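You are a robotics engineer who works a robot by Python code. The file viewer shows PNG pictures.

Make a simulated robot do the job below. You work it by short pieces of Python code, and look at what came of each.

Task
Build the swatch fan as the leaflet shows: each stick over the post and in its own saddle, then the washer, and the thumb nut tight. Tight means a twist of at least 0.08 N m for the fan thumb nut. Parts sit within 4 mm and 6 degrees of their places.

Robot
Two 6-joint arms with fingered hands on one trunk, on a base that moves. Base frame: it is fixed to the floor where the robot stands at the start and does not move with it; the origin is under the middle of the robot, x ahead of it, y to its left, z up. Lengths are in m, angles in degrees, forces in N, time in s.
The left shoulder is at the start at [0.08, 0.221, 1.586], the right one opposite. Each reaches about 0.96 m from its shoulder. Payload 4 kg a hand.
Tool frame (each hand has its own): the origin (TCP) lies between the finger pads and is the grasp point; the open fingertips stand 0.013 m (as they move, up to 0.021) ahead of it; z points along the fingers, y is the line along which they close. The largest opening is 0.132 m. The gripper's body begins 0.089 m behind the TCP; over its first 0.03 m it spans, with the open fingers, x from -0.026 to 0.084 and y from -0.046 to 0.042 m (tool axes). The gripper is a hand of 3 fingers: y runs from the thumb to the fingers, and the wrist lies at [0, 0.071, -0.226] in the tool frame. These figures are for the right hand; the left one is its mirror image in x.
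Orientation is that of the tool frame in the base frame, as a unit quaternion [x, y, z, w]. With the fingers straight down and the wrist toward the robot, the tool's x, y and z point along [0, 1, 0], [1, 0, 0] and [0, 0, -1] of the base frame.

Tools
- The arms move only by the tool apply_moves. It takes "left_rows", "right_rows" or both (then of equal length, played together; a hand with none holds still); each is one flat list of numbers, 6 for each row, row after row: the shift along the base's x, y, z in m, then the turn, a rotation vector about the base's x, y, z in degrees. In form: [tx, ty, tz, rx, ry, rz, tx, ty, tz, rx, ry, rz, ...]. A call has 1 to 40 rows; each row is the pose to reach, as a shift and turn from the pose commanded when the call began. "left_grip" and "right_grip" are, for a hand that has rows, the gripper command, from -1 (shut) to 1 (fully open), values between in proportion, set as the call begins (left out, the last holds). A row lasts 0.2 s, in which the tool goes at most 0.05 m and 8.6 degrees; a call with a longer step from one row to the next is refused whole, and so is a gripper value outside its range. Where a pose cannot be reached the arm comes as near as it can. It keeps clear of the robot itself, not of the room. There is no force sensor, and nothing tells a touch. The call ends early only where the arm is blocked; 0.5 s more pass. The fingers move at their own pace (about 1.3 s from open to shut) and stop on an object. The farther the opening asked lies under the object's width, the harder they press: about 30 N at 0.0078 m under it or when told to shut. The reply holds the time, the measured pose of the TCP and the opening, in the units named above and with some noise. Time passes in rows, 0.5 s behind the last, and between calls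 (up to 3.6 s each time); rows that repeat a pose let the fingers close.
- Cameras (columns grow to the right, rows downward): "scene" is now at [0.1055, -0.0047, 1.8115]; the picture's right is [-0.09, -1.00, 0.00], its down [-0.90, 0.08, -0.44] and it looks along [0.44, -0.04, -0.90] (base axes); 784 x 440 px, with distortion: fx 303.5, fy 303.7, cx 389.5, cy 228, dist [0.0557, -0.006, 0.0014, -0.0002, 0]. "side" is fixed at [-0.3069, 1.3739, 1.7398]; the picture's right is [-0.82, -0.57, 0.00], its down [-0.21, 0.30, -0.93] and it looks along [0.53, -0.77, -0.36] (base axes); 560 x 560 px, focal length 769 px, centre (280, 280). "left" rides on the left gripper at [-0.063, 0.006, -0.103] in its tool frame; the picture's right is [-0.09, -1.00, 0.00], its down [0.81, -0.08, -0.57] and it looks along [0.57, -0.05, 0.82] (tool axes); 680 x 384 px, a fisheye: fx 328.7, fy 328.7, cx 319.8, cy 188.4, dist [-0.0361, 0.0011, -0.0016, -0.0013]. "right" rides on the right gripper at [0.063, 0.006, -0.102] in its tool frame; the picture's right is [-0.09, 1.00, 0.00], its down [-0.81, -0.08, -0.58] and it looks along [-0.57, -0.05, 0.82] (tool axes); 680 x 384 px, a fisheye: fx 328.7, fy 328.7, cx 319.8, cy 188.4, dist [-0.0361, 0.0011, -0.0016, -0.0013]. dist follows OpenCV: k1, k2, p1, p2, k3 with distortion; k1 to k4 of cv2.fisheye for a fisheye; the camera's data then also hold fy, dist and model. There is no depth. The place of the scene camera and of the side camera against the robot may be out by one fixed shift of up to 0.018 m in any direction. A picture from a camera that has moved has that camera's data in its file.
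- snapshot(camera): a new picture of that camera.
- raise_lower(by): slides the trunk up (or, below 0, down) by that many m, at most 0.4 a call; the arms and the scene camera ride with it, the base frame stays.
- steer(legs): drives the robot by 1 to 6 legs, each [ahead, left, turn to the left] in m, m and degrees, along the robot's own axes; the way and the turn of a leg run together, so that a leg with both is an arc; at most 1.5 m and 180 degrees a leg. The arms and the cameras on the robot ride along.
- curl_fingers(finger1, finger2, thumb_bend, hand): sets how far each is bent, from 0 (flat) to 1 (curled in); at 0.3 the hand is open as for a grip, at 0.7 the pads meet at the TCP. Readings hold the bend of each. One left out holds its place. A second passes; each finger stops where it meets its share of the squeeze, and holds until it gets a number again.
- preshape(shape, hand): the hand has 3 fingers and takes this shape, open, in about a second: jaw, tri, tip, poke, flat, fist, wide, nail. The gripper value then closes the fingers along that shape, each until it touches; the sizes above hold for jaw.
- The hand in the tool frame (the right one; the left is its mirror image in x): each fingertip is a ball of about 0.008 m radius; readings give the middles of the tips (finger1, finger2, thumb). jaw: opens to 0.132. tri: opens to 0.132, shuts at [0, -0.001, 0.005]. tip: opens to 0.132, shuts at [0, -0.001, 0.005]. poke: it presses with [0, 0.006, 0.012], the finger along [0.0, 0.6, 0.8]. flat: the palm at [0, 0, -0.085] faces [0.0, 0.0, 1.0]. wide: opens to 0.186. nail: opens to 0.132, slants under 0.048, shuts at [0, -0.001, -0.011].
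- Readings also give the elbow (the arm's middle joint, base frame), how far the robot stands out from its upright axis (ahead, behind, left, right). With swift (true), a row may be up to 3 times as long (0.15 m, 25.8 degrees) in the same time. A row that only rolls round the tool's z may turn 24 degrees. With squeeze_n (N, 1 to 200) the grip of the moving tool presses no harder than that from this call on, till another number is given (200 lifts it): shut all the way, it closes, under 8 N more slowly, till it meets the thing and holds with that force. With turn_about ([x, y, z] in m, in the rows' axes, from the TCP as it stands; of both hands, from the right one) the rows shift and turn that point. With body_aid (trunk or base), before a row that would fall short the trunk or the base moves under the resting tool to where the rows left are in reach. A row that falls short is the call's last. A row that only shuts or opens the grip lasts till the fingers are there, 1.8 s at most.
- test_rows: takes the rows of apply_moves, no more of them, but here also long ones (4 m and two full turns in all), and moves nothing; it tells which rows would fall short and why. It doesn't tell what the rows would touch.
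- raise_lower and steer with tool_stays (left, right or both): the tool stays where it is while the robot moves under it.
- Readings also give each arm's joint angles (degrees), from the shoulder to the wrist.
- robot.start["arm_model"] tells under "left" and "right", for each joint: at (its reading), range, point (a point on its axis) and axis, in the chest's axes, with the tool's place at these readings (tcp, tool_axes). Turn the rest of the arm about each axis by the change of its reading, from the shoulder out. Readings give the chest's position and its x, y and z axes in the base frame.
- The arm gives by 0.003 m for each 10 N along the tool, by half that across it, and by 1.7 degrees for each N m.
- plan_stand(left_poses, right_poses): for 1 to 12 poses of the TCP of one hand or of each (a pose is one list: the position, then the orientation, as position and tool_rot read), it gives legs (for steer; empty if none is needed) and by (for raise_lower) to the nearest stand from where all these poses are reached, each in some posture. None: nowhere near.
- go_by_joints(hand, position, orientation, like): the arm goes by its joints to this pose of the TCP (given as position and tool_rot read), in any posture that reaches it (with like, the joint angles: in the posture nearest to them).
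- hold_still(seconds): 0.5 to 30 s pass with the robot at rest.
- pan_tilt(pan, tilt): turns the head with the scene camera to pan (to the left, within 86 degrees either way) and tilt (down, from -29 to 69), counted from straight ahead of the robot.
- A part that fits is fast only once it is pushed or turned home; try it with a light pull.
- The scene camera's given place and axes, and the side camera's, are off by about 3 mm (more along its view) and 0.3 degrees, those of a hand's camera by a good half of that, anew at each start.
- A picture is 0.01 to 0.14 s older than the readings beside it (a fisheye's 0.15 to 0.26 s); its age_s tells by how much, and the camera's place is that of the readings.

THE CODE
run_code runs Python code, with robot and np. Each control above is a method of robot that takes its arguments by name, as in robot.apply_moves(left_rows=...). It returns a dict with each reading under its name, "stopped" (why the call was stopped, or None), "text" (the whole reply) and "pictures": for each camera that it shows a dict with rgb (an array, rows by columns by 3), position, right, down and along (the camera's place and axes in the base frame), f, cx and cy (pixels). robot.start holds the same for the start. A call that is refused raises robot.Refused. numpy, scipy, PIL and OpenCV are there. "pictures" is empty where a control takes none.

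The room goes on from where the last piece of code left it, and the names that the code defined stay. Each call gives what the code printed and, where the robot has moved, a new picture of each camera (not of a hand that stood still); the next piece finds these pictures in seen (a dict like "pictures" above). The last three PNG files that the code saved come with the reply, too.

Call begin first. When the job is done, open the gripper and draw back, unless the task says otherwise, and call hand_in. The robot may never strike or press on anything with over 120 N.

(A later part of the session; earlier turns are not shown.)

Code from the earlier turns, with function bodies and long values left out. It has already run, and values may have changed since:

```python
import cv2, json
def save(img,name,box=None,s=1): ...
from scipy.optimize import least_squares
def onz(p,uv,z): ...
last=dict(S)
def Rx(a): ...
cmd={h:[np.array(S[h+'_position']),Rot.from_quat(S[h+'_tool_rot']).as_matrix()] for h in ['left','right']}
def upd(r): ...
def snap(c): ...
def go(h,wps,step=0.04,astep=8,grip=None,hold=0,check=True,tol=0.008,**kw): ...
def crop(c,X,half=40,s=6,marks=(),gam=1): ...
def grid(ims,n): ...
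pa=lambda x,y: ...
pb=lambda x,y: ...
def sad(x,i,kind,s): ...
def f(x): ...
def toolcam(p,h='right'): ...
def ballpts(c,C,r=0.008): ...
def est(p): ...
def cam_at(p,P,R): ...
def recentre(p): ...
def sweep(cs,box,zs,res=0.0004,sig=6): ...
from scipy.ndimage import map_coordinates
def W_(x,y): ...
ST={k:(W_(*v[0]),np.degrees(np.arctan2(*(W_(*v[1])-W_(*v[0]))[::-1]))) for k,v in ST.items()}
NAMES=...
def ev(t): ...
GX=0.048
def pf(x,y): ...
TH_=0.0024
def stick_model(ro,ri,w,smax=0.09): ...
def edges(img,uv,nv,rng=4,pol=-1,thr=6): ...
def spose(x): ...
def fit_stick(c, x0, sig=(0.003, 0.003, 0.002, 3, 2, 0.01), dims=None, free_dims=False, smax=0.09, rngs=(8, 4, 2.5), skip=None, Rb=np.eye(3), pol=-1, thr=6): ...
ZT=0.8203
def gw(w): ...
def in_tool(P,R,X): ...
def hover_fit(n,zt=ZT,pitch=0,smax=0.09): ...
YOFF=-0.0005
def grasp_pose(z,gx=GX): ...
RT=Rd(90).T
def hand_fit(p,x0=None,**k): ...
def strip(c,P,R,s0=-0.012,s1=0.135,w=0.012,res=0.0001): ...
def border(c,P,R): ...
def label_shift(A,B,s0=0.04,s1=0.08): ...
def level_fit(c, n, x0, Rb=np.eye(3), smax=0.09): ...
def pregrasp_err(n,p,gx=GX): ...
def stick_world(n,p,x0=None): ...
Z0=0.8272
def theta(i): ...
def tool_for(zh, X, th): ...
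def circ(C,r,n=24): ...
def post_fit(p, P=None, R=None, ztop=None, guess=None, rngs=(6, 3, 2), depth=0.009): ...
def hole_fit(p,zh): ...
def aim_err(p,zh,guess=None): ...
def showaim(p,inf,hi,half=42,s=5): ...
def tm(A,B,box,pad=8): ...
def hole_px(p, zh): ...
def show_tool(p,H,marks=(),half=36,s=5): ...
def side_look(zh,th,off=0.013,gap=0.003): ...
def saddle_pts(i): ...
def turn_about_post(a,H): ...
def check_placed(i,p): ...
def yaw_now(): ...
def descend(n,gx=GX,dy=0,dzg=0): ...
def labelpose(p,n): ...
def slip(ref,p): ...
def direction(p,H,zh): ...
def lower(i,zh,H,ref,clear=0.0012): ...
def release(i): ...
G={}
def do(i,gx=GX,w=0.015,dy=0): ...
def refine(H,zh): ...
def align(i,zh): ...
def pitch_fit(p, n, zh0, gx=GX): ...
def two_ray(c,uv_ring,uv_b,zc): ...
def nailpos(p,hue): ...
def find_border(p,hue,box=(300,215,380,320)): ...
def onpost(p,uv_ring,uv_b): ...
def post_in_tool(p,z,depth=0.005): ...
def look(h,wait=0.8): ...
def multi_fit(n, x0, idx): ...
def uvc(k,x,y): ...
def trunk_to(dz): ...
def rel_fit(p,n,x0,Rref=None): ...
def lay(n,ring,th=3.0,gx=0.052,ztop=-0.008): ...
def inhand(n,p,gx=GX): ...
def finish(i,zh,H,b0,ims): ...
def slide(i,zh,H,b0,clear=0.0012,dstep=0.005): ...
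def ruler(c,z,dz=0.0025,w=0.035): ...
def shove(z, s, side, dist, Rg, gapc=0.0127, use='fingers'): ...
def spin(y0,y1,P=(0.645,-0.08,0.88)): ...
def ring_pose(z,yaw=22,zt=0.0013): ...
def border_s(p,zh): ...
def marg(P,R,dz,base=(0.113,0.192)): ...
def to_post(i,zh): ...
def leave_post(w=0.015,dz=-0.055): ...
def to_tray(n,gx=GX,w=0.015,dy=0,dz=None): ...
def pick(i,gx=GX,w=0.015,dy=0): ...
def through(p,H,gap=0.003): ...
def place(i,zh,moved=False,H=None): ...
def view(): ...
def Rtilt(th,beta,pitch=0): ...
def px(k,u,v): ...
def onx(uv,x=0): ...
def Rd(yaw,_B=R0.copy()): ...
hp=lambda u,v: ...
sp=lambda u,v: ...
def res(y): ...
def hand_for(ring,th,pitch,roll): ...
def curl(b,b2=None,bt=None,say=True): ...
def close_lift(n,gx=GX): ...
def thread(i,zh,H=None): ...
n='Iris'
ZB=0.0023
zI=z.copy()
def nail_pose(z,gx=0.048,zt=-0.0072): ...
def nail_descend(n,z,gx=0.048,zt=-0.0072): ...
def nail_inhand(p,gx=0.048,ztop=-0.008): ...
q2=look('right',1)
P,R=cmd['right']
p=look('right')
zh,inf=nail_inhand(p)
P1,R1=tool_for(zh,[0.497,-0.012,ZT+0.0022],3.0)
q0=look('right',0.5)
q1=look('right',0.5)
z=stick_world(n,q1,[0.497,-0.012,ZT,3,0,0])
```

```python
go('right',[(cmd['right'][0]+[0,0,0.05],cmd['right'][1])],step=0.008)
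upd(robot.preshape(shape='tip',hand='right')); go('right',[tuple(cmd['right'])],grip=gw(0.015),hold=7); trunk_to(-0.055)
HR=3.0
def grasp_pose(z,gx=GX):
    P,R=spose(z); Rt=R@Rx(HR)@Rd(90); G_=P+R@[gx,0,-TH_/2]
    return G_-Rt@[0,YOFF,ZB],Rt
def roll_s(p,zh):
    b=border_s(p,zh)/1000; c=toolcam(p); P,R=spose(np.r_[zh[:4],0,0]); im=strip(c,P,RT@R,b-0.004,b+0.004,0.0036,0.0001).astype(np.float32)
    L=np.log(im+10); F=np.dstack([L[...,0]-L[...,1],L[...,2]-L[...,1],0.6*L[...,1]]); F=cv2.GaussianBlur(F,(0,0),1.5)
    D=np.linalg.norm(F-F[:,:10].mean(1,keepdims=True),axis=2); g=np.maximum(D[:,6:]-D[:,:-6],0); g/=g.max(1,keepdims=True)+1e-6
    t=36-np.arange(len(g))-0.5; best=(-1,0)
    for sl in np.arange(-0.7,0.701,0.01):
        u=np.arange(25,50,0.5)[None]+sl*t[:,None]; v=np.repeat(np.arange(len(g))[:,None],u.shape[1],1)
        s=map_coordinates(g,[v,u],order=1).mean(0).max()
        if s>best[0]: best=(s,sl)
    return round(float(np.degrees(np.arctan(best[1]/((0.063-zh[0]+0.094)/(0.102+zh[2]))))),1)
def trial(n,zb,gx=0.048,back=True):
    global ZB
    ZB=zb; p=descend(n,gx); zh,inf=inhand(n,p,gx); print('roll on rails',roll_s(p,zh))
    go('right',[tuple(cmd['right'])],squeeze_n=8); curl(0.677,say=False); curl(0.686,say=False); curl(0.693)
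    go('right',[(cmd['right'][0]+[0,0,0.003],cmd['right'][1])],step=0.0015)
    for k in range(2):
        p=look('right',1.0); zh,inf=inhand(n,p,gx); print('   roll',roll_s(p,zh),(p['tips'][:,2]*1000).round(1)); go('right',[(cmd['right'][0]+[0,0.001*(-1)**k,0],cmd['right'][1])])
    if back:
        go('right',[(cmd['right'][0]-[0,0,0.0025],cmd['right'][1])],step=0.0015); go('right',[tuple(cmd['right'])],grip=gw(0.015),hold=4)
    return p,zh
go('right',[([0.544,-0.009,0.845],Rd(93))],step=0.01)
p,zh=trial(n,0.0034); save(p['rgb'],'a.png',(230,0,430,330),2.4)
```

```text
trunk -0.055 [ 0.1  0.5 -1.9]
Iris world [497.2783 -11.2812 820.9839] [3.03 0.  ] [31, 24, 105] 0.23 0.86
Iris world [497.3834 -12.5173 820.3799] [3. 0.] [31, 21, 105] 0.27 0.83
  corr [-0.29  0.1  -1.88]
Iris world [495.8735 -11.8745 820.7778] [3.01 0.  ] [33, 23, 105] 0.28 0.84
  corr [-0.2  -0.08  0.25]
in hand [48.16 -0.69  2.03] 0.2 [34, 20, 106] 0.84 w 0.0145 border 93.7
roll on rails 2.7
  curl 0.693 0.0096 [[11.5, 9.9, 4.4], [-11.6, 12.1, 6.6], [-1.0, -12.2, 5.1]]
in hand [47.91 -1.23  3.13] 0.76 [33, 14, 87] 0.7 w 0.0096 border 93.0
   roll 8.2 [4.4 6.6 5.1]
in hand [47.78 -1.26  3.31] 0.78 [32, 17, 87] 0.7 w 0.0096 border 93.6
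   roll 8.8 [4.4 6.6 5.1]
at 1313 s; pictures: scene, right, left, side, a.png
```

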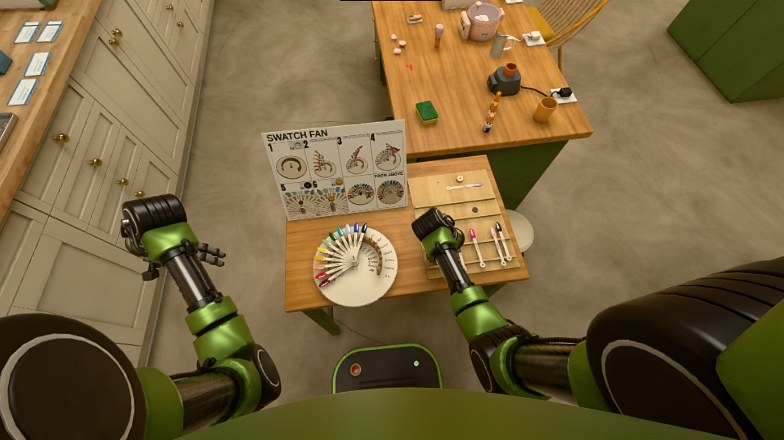

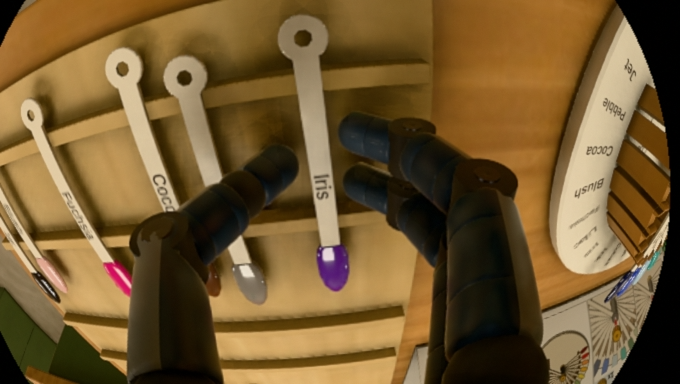

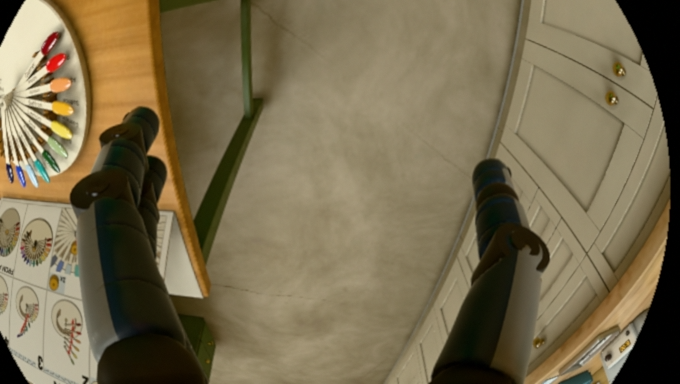

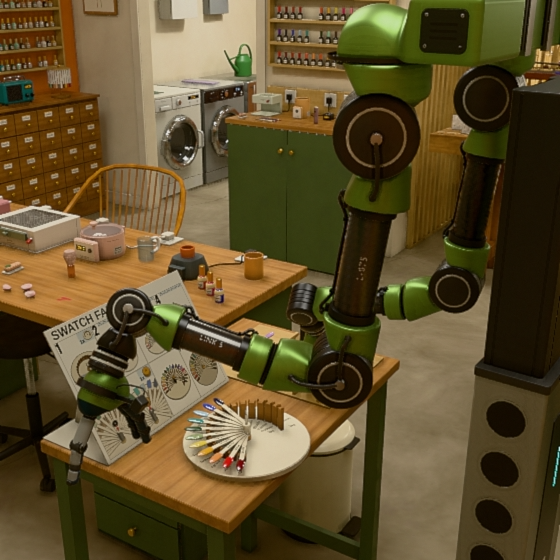

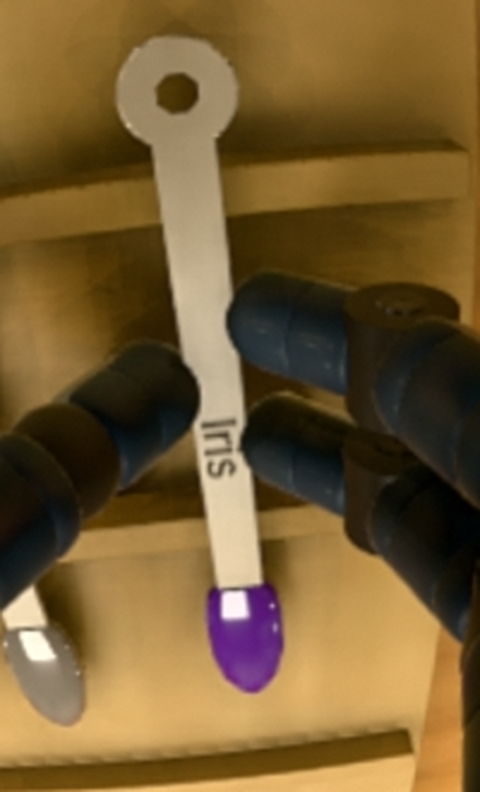

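```python
p=look('right',0.5); z=stick_world(n,p); ST[n]=(z[:2],z[3]); out=[]
for HR in (-6,0,6):
    Pg,Rg=grasp_pose(z,0.048); go('right',[(Pg+[0,0,0.003],Rg)],astep=3); p=look('right',0.6); zh,inf=inhand(n,p); print(HR,roll_s(p,zh))
    P_,R_=spose(np.r_[zh[:4],0,0]); out.append(strip(toolcam(p),P_,RT@R_,0.05,0.12,0.009))
save(np.vstack(out),'a.png',None,1.5)
```

```text
Iris world [496.4194 -13.4565 820.3435] [3.89 0.  ] [33, 21, 106] 0.26 0.83
in hand [47.89 -0.18  5.03] -0.16 [24, 23, 95] 0.82 w 0.0157 border 94.0
-6 9.5
in hand [47.85 -0.73  4.99] -0.09 [30, 23, 103] 0.84 w 0.0157 border 94.0
0 10.5
in hand [48.9  -1.13  5.11] -0.05 [32, 23, 105] 0.83 w 0.0157 border 93.7
6 0.0
at 1318 s; pictures: scene, side, a.png
```

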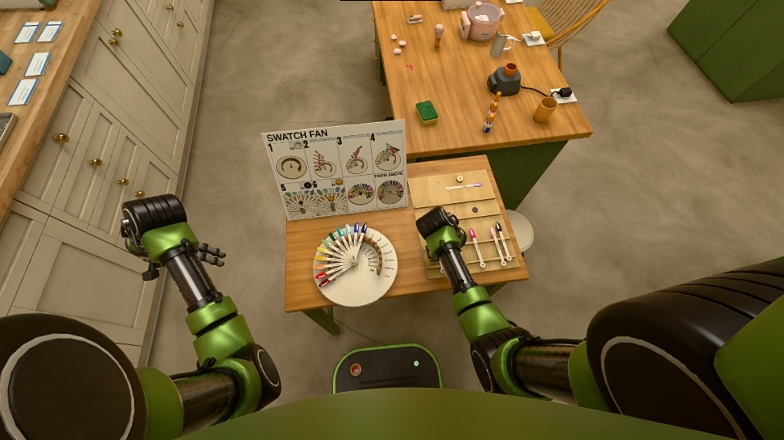

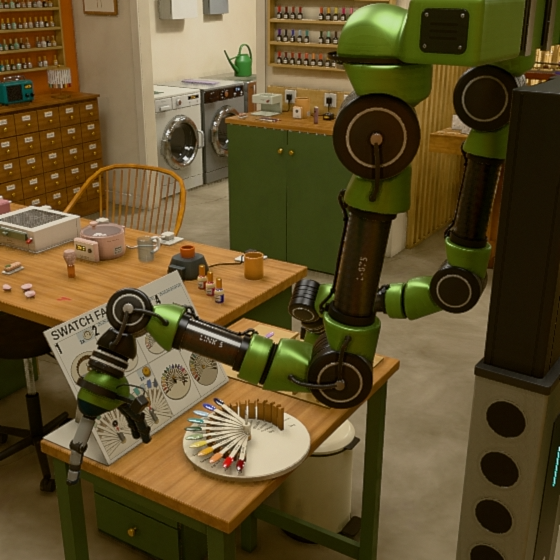

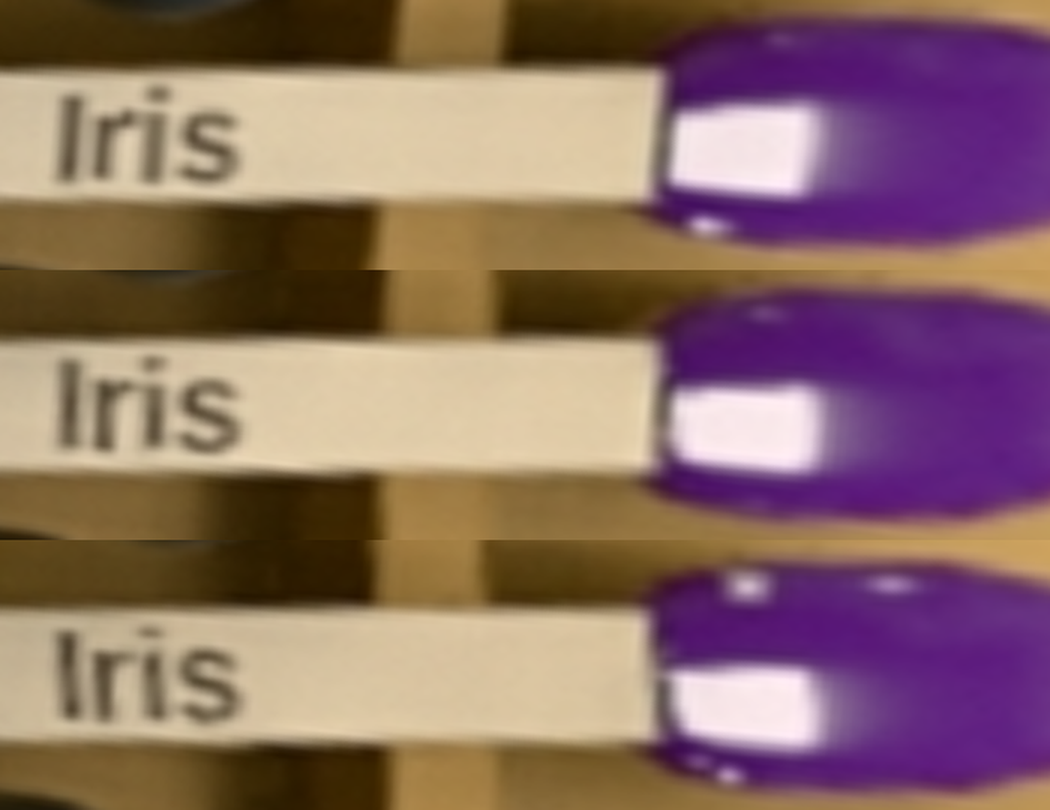

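```python
def roll_im(im,tn):
    g=cv2.GaussianBlur(im[...,1].astype(np.float32),(0,0),1.0); E=[]
    for r in g:
        ref=r[:12].mean(); lo=r[20:].min(); thr=ref-0.3*max(ref-np.percentile(g[:,45:].min(1),50),20); k=np.nonzero(r[12:]<thr)[0]
        if len(k)==0: E.append(np.nan); continue
        k=k[0]+12; E.append(k-(thr-r[k])/(r[k-1]-r[k]))
    E=np.array(E); t=len(E)/2-np.arange(len(E)); ok=np.isfinite(E)
    if ok.sum()<20: return np.nan
    r=least_squares(lambda v:(v[0]+v[1]*t[ok]-E[ok]),[np.median(E[ok]),0],loss='soft_l1'); return round(float(np.degrees(np.arctan(r.x[1]/tn))),1)
print([roll_im(o[54:126,400:480],1.02) for o in out])
def roll_s(p,zh):
    b=border_s(p,zh)/1000; P,R=spose(np.r_[zh[:4],0,0]); im=strip(toolcam(p),P,RT@R,b-0.004,b+0.004,0.0036,0.0001)
    return roll_im(im,(0.063-zh[0]+0.094)/(0.102+zh[2]))
for HR,zb in ((6,0.0034),(0,0.0034)):
    print('=== HR',HR,zb); p,zh=trial(n,zb)
```

```text
[5.3, 2.0, -5.6]
=== HR 6 0.0034
Iris world [496.6461 -12.9696 820.661 ] [3.92 0.  ] [34, 21, 106] 0.22 0.85
Iris world [496.4386 -12.2943 820.5263] [3.88 0.  ] [34, 23, 104] 0.23 0.83
  corr [ 1.1   0.17 -1.21]
Iris world [496.2605 -13.8847 820.4659] [3.87 0.  ] [30, 22, 105] 0.24 0.83
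  corr [-0.62 -0.09  0.28]
in hand [48.63 -0.37  1.82] -0.06 [32, 21, 106] 0.81 w 0.0157 border 93.9
roll on rails -5.0
  curl 0.693 0.0102 [[11.5, 11.1, 6.2], [-11.7, 11.0, 5.6], [0.9, -10.6, 4.8]]
in hand [48.78  0.39  2.26] -0.56 [31, 24, 87] 0.74 w 0.0102 border 94.3
   roll -0.4 [6.2 5.6 4.8]
in hand [48.8   0.4   2.25] -0.57 [31, 24, 86] 0.74 w 0.0102 border 94.3
   roll -0.6 [6.2 5.6 4.8]
=== HR 0 0.0034
Iris world [496.2915 -12.3735 821.0875] [3.46 0.  ] [33, 23, 105] 0.24 0.82
Iris world [496.7534 -11.6204 820.9434] [3.52 0.  ] [31, 23, 106] 0.3 0.85
  corr [ 0.86  0.29 -1.06]
Iris world [495.9543 -11.6464 821.3548] [3.53 0.  ] [35, 24, 103] 0.27 0.85
  corr [-0.02 -0.12 -0.49]
Iris world [496.1171 -12.6639 820.3552] [3.47 0.  ] [34, 23, 103] 0.27 0.83
  corr [-0.8   0.47 -0.01]
in hand [48.77  0.1   2.2 ] -0.08 [34, 23, 103] 0.83 w 0.0157 border 93.8
roll on rails -1.9
  curl 0.693 0.0101 [[12.1, 10.9, 6.9], [-12.4, 9.7, 6.5], [0.5, -11.3, 4.7]]
in hand [47.83  0.65  1.92] -1.04 [23, 21, 84] 0.73 w 0.0102 border 94.8
   roll -1.3 [6.9 5.5 4.7]
in hand [47.83  0.65  1.91] -1.04 [21, 20, 82] 0.73 w 0.0102 border 94.8
   roll -0.9 [6.9 5.5 4.7]
at 1348 s; pictures: scene, right, side
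```

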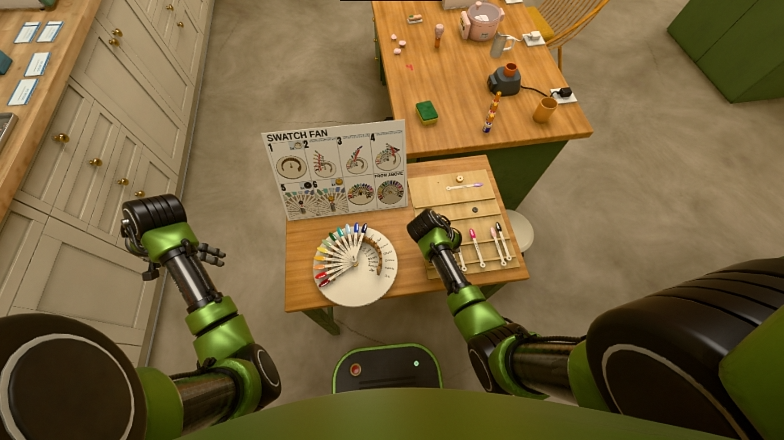

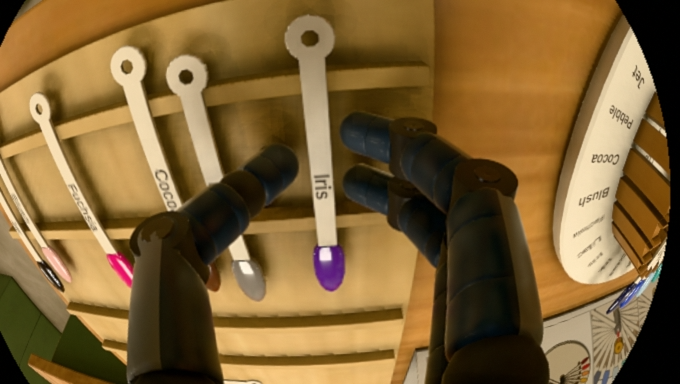

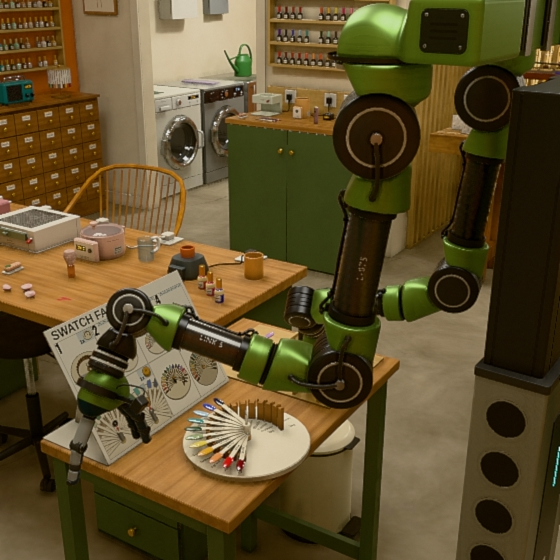

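```python
HR=1.5; ZB=0.0033
def close_lift(n,gx=GX):
    go('right',[tuple(cmd['right'])],squeeze_n=8)
    curl(0.677,say=False); curl(0.686,say=False); curl(0.693)
    go('right',[(cmd['right'][0]+[0,0,0.003],cmd['right'][1])],step=0.0015)
    p=look('right',1.0); zh,inf=inhand(n,p,gx); r1=roll_s(p,zh); print('   roll',r1); assert inf['q']>0.4 and 0.001<zh[2]<0.0036 and abs(r1)<5,'bad hold'
    go('right',[(cmd['right'][0]+[0,0,0.003],cmd['right'][1])],step=0.0015)
    p=look('right',1.0); zh2,inf=inhand(n,p,gx); r2=roll_s(p,zh2); print('   roll',r2); assert inf['q']>0.4 and abs(zh2[2]-zh[2])<0.0006 and abs(r2)<5,'creeps'
    go('right',[(cmd['right'][0]+[0,0,0.02],cmd['right'][1])],step=0.01)
    return zh2,p
def pick(i,gx=GX,w=0.015,dy=0,near=False):
    n=NAMES[i]
    if not near: to_tray(n,gx,w,dy)
    p=descend(n,gx,dy); G['pre']=p; zh,inf=inhand(n,p,gx); b=border_s(p,zh); print('   roll',roll_s(p,zh))
    assert 0.0016<zh[2]<0.0026 and abs(b-94.0)<1.3,'check the height'
    zh,pl=close_lift(n,gx); G['zh']=zh; return zh
def place(i,zh,moved=False,H=None):
    if not moved and H is None:
        to_post(i,zh); p=look('right',0.5); zh2,inf=inhand(NAMES[i],p,zh[0]); print('   roll',roll_s(p,zh2)); assert inf['q']>0.4 and abs(zh2[2]-zh[2])<0.001
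    H,b0,ims=thread(i,zh,H); G.update(H=H,b0=b0,ims=ims); save(np.hstack(ims),'a.png',None,0.7)
    finish(i,zh,H,b0,ims)
zh=pick(11,near=True); place(11,zh)
```

```text
Iris world [495.7579  -9.915  820.8352] [1.84 0.  ] [29, 22, 104] 0.29 0.85
Iris world [496.2908  -9.7522 821.201 ] [1.77 0.  ] [35, 21, 104] 0.28 0.82
  corr [ 0.21  0.06 -0.82]
Iris world [497.3118  -9.3504 820.9281] [1.74 0.  ] [31, 23, 104] 0.31 0.84
  corr [-0.29 -0.01  0.28]
in hand [48.29 -0.55  1.8 ] 0.09 [30, 22, 105] 0.84 w 0.016 border 93.7
   roll -2.1
  curl 0.693 0.0099 [[11.6, 9.8, 5.8], [-12.9, 10.8, 6.1], [-0.1, -12.0, 5.5]]
in hand [48.18 -1.81  3.07] 1.17 [33, 24, 86] 0.76 w 0.0099 border 93.4
   roll 2.3
in hand [48.17 -1.81  3.1 ] 1.18 [33, 24, 86] 0.77 w 0.0099 border 93.4
   roll 2.2
trunk -0.025 [-1.2 -0.5 -0.5]
in hand [47.85 -1.99  3.52] 1.39 [31, 16, 70] 0.75 w 0.0098 border 93.6
   roll 2.1
post [544.27 261.54] 31 / 31 hole [48.05 -1.89] 24 2.94 z err 1.08
  hole [-0.1 -0.1] 20 err [0.2 0.7] 146.0 [0.0, 0.6]
  hole [-0.2 -0.1] 20 err [0.2 0.5] 153.0 [-0.1, 0.4]
  hole [-0. -0.] 23 err [-0.2 -0.3] 174.9 [-0.5, -0.4]
  thread 93.5 [93.2, 87.6]
  hole [-0.5 -1.8] 12 err [0.1 0.6] 116.7 [0.1, 0.5]
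  hole [-0.   0.1] 12 err [0.2 0.5] 123.1 [0.0, 0.4]
  hole [-0.1 -0. ] 12 err [0.2 0.5] 122.4 [0.0, 0.4]
  hole [-0. -0.] 13 err [0.2 0.5] 118.3 [0.0, 0.4]
  hole [-0.5 -1.3] 12 err [0.1 0.7] 112.8 [0.0, 0.6]
  hole [-0.1  0.1] 10 err [0.1 0.8] 115.1 [0.0, 0.6]
  hole [ 0.2 -0.6] 11 err [0.4 0.7] 103.6 [0.2, 0.6]
  hole [0.1 0. ] 11 err [0.4 0.7] 101.6 [0.2, 0.6]
  hole [-0.4 -0.4] 11 err [0.2 0.1] 133.2 [0.0, 0.0]
Traceback (most recent call last):
  File "code173", line 22, in <module>
    zh=pick(11,near=True); place(11,zh)
                           ~~~~~^^^^^^^
  File "code173", line 20, in place
    H,b0,ims=thread(i,zh,H); G.update(H=H,b0=b0,ims=ims); save(np.hstack(ims),'a.png',None,0.7)
             ~~~~~~^^^^^^^^
  File "code163", line 23, in thread
    go('right',[(Ph,R)],step=0.002); H,ref,ims[1]=refine(H,zh); b0=border_s(ref,zh); assert b0>91,'pitched'
                                                                                            ^^^^^
AssertionError: pitched
at 1388 s; pictures: scene, right, left, side
```

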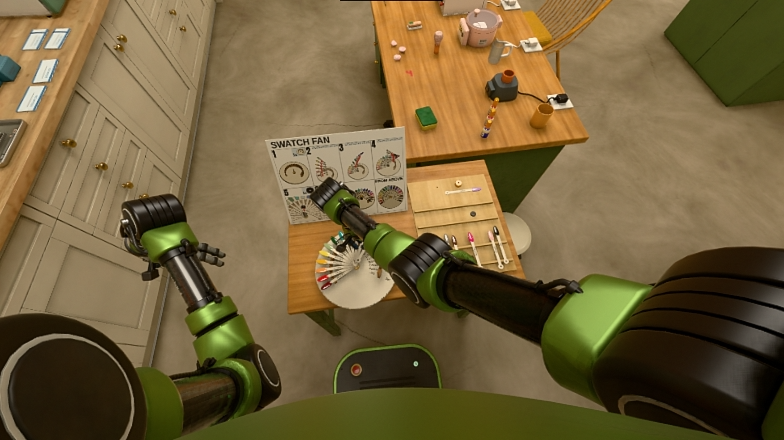

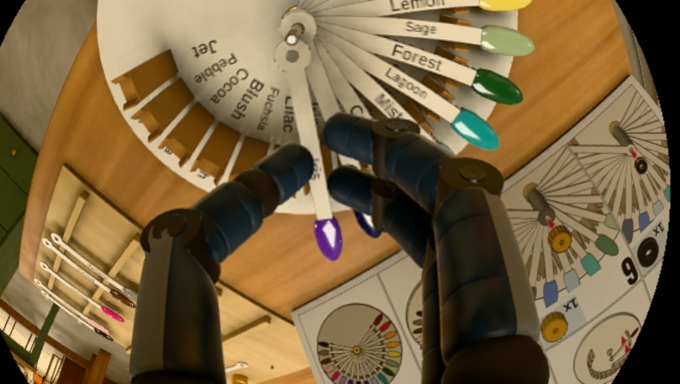

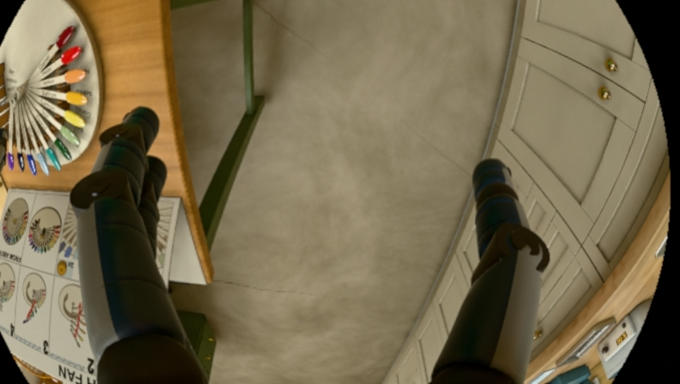

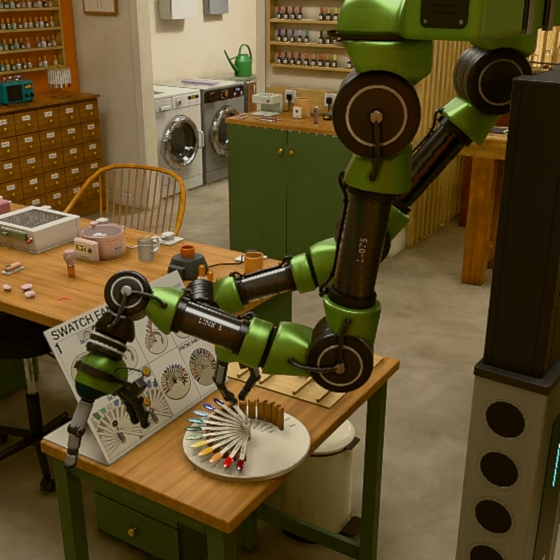

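```python
go('right',[tuple(cmd['right'])],grip=gw(0.05),hold=5); p=look('right'); P,R=est(p); xy,inf=post_fit(p,P,R,depth=0.004); print(P,xy,inf['n'])
save(p['rgb'],'a.png',(210,0,430,280),4); save(np.hstack(G['ims']),'b.png')
sd=snap('side'); save(sd['rgb'],'c.png',(195,380,295,460),9)
```

```text
[0.5871 0.2399 0.8953] [0.5448 0.2617] 25
at 1391 s; pictures: scene, right, side, a.png, b.png, c.png
```

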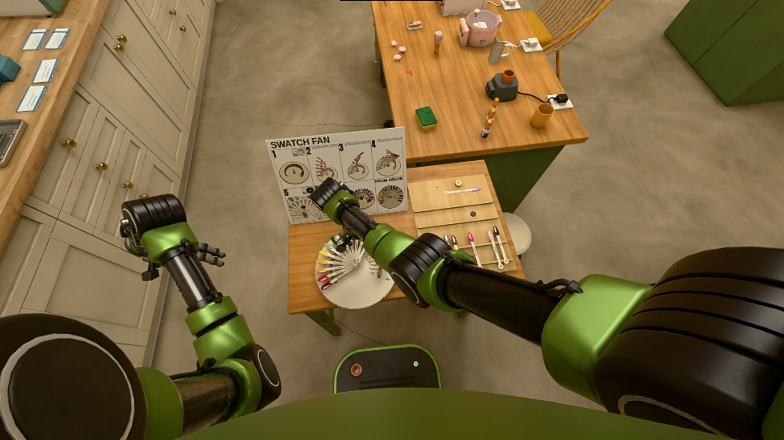

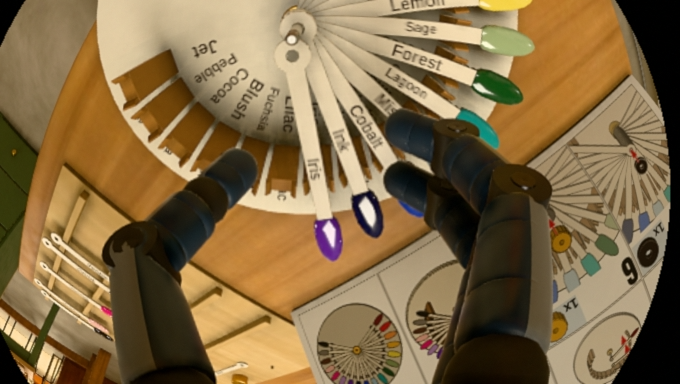

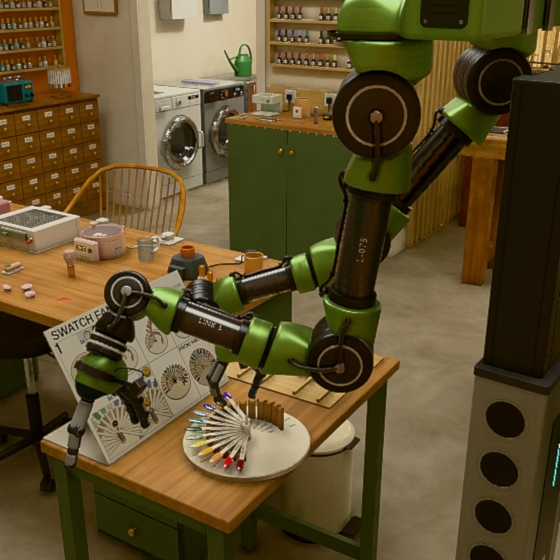

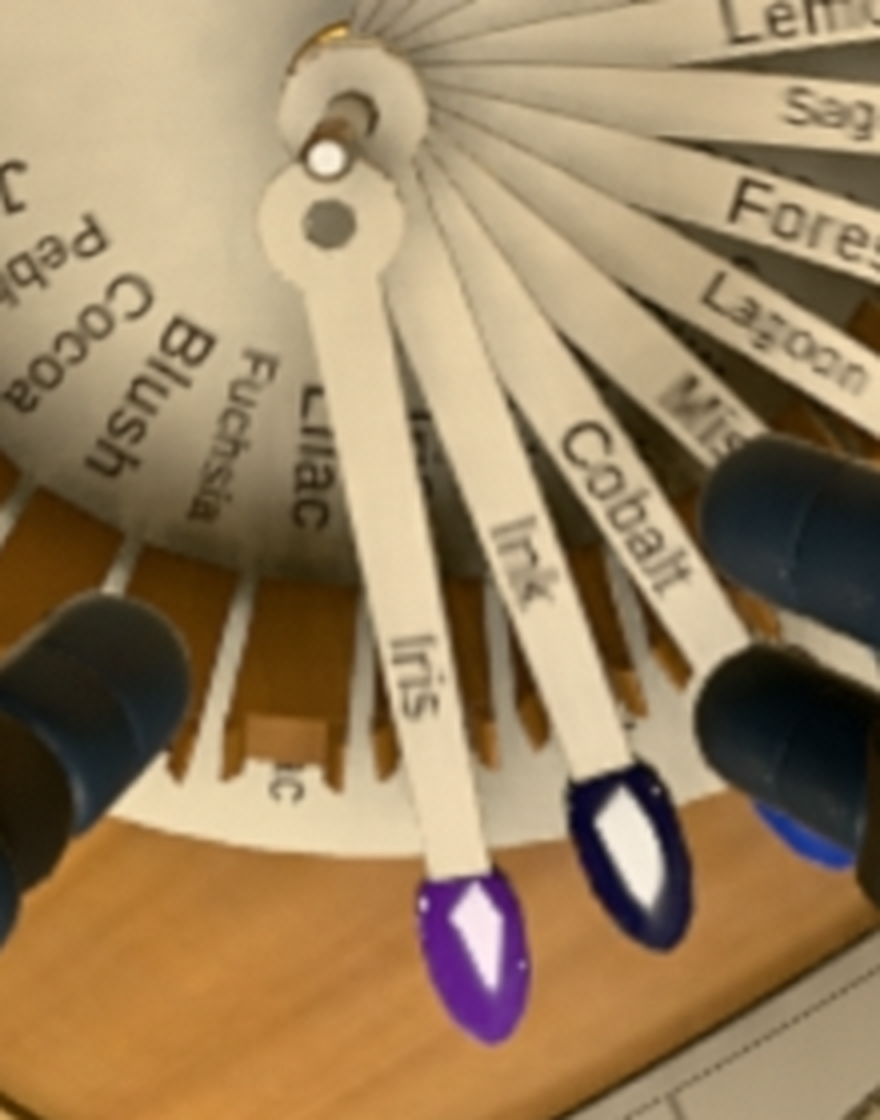

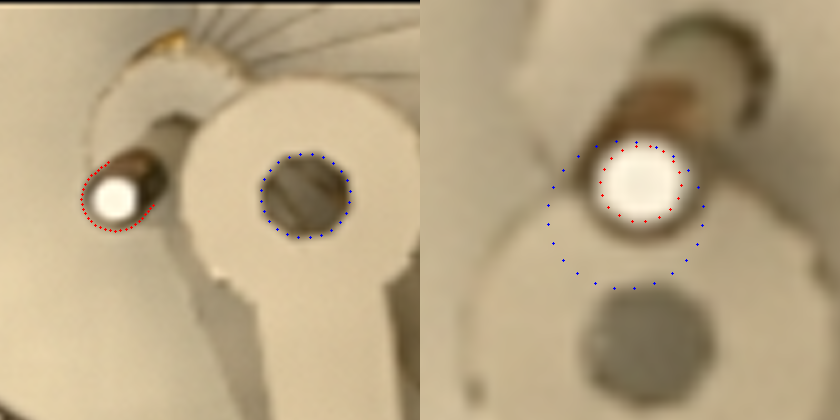

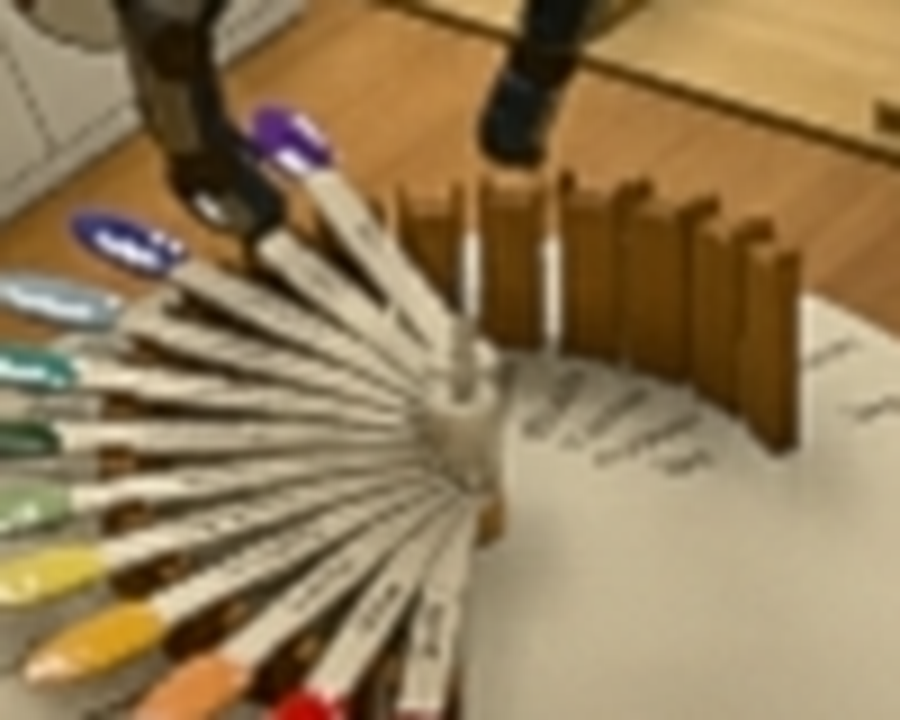

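```python
c=cam_at(p,P,R); zt11=Z0+0.0024*12
r0=onz(c,(210+330/4,224/4),zt11)[0]; t0=onz(c,(210+458/4,876/4),zt11)[0]; print(r0,t0,np.linalg.norm(t0-r0))
zI=stick_world(n,p,[*r0,np.degrees(np.arctan2(*(t0-r0)[1::-1])),0,0])
go('right',[(cmd['right'][0]+[0.004,0,0.012],cmd['right'][1])],step=0.006)
upd(robot.preshape(shape='nail',hand='right')); go('right',[tuple(cmd['right'])],grip=gw(0.019),hold=7)
NR=4.0
def nail_pose(z,gx=0.048,zt=-0.0075):
    P,R=spose(z); Rt=R@Rx(NR)@Rd(90); return P+R@[gx,0,0]-Rt@[0,YOFF,zt],Rt
Pg,Rg=nail_pose(zI,0.041); print(Pg,[round(marg(Pg+[0,0,h_],Rg,dz)) for dz in (-0.025,-0.035,-0.045) for h_ in (0,0.036)])
go('right',[(Pg+[0,0,0.025],Rg)],step=0.006); trunk_to(-0.04); p=look('right'); zI=stick_world(n,p,zI[:6]); save(p['rgb'],'a.png',(120,0,560,330),2.4)
```

```text
[0.5532 0.2523 0.856 ] [0.6348 0.204  0.856 ] 0.09482845964334106
Iris world [552.9253 252.4156 857.2694] [-30.51   0.  ] [14, 19, 91] 0.28 0.95
[0.5888 0.2325 0.8498] [19, 8, 15, 6, 12, 4]
trunk -0.04 [-1.4 -0.1 -0.8]
Iris world [552.4633 252.4498 856.3341] [-30.53   0.  ] [17, 22, 90] 0.32 0.86
at 1402 s; pictures: scene, right, left, side, a.png
```

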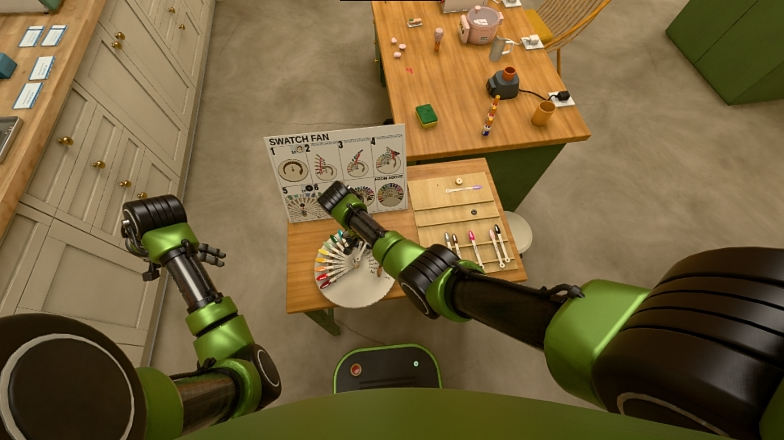

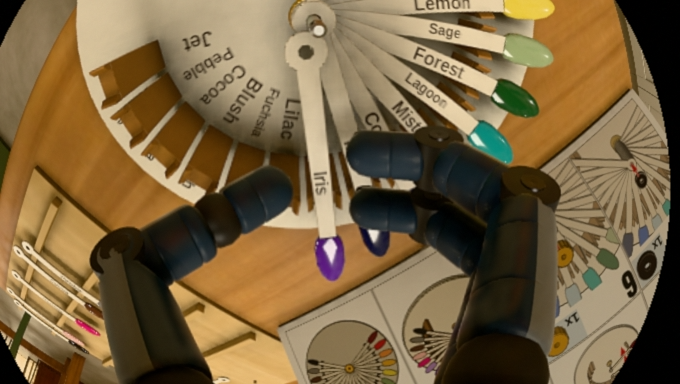

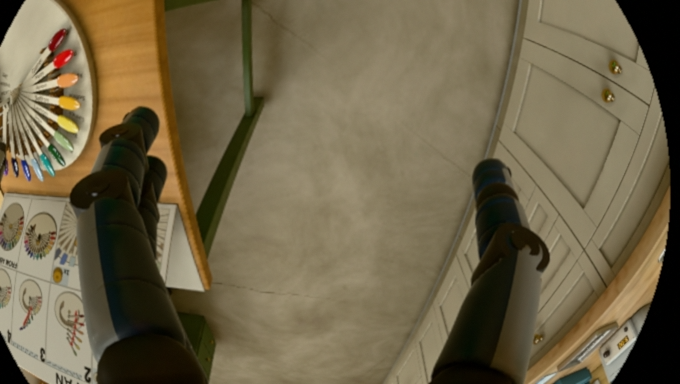

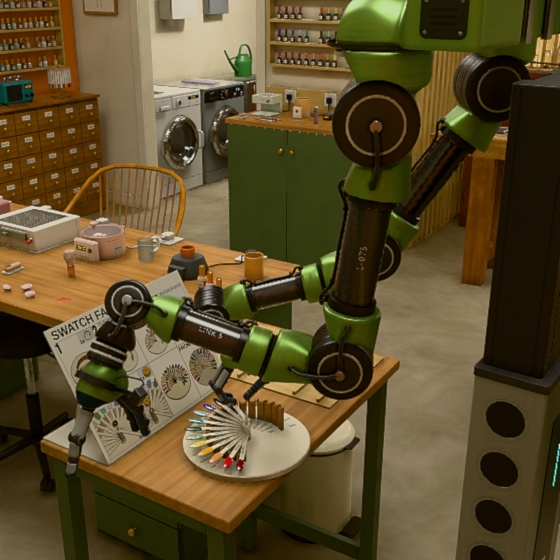

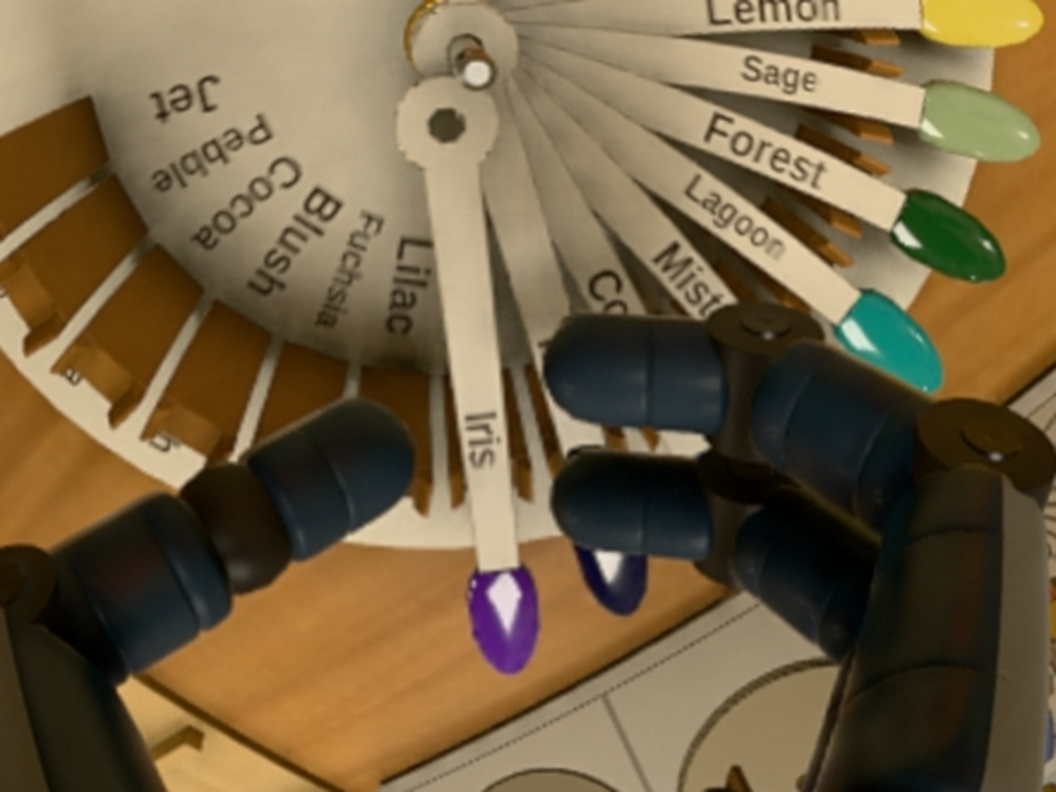

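```python
gx=0.041; p,z=nail_descend(n,zI,gx,-0.0073); q0=p
zh0,inf=level_fit(toolcam(p),n,[gx,0,-0.0073,0,0,0],RT); print(zh0[:4]*[1e3,1e3,1e3,1],inf['q'],border_s(p,zh0),'roll',roll_s(p,zh0))
go('right',[tuple(cmd['right'])],grip=-1,squeeze_n=5,hold=10); q1=look('right',0.5); zh,inf=nail_inhand(q1,gx); print(q1['tips'].tolist(),'roll',roll_s(q1,zh))
go('right',[(cmd['right'][0]+[0,0,0.003],cmd['right'][1])],step=0.0015); q2=look('right',1); zh,inf=nail_inhand(q2,gx); print('roll',roll_s(q2,zh))
save(np.hstack([q['rgb'][0:330,230:420] for q in (q0,q1,q2)]),'a.png',None,2.2)
```

```text
Iris world [552.3644 252.3444 856.5993] [-30.61   0.  ] [17, 17, 89] 0.4 0.85
  corr [-0.67  0.12 -2.03]
Iris world [552.6028 251.8488 857.4785] [-30.54   0.  ] [15, 12, 89] 0.38 0.85
  corr [ 0.58 -0.07  0.11]
[40.4413 -0.0817 -7.3964 -0.3053] 0.84 93.9 roll -3.5
in nails [40.51 -0.55 -8.  ] 0.45 [2, 3, 4] w 0.0 border 78.2
[[0.0119, 0.0037, -0.012], [-0.0129, 0.0031, -0.012], [-0.0003, -0.003, -0.0151]] roll -12.2
in nails [41.15 -0.88 -8.  ] -0.18 [1, 3, 6] w 0.0 border 78.0
roll -9.3
at 1412 s; pictures: scene, right, side, a.png
```

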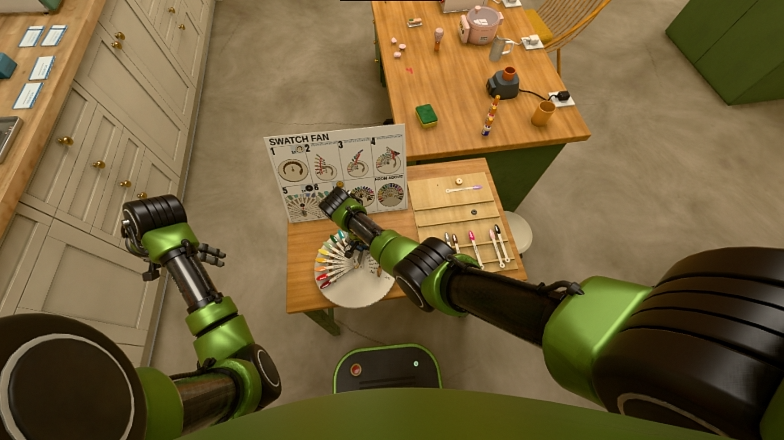

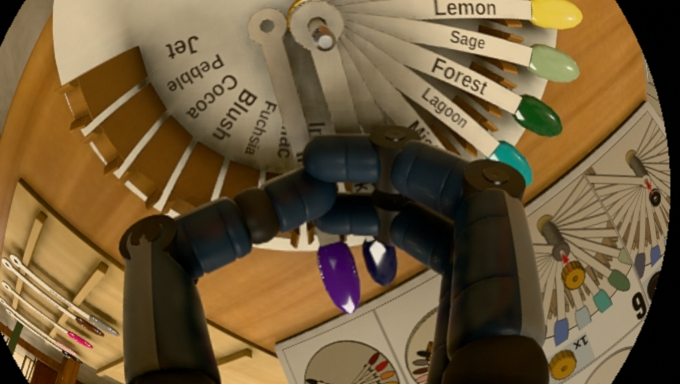

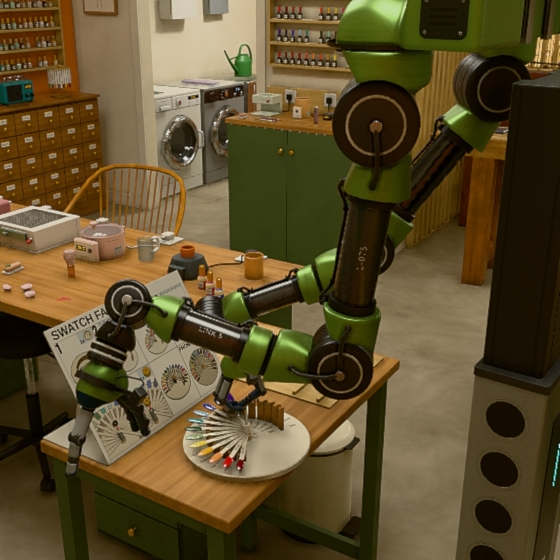

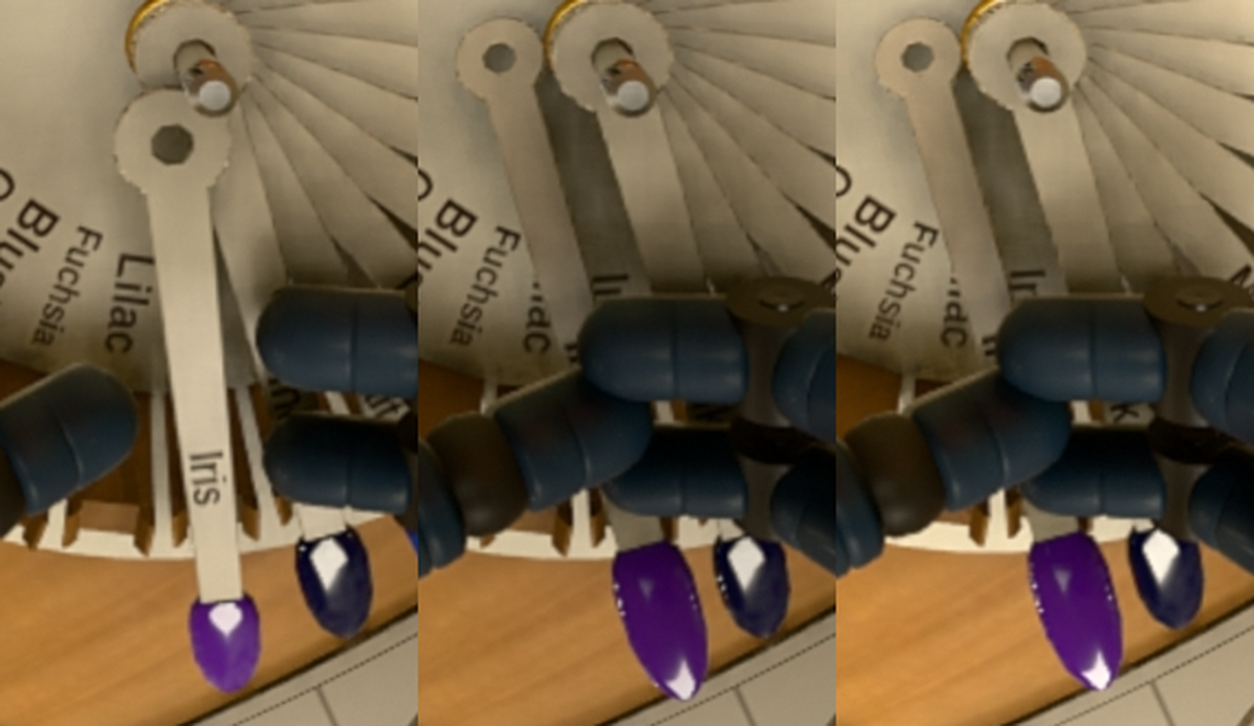

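```python
go('right',[(cmd['right'][0]+[0,0,0.035],cmd['right'][1])],step=0.006); go('right',[tuple(cmd['right'])],grip=gw(0.05),hold=5)
V=[]; p=view(); save(p['rgb'],'a.png',(200,0,440,330),3.2)
go('right',[([0.615,0.19,0.91],Rtilt(-28,30))],step=0.01,astep=5); p=view(); save(p['rgb'],'b.png',(200,0,440,330),3.2)
```

```text
post [544.6 261.8] 27 [0.5882 0.2325 0.8873]
post [542.1 259.7] 0 [0.6147 0.1905 0.9102]
at 1421 s; pictures: scene, right, side, a.png, b.png
```

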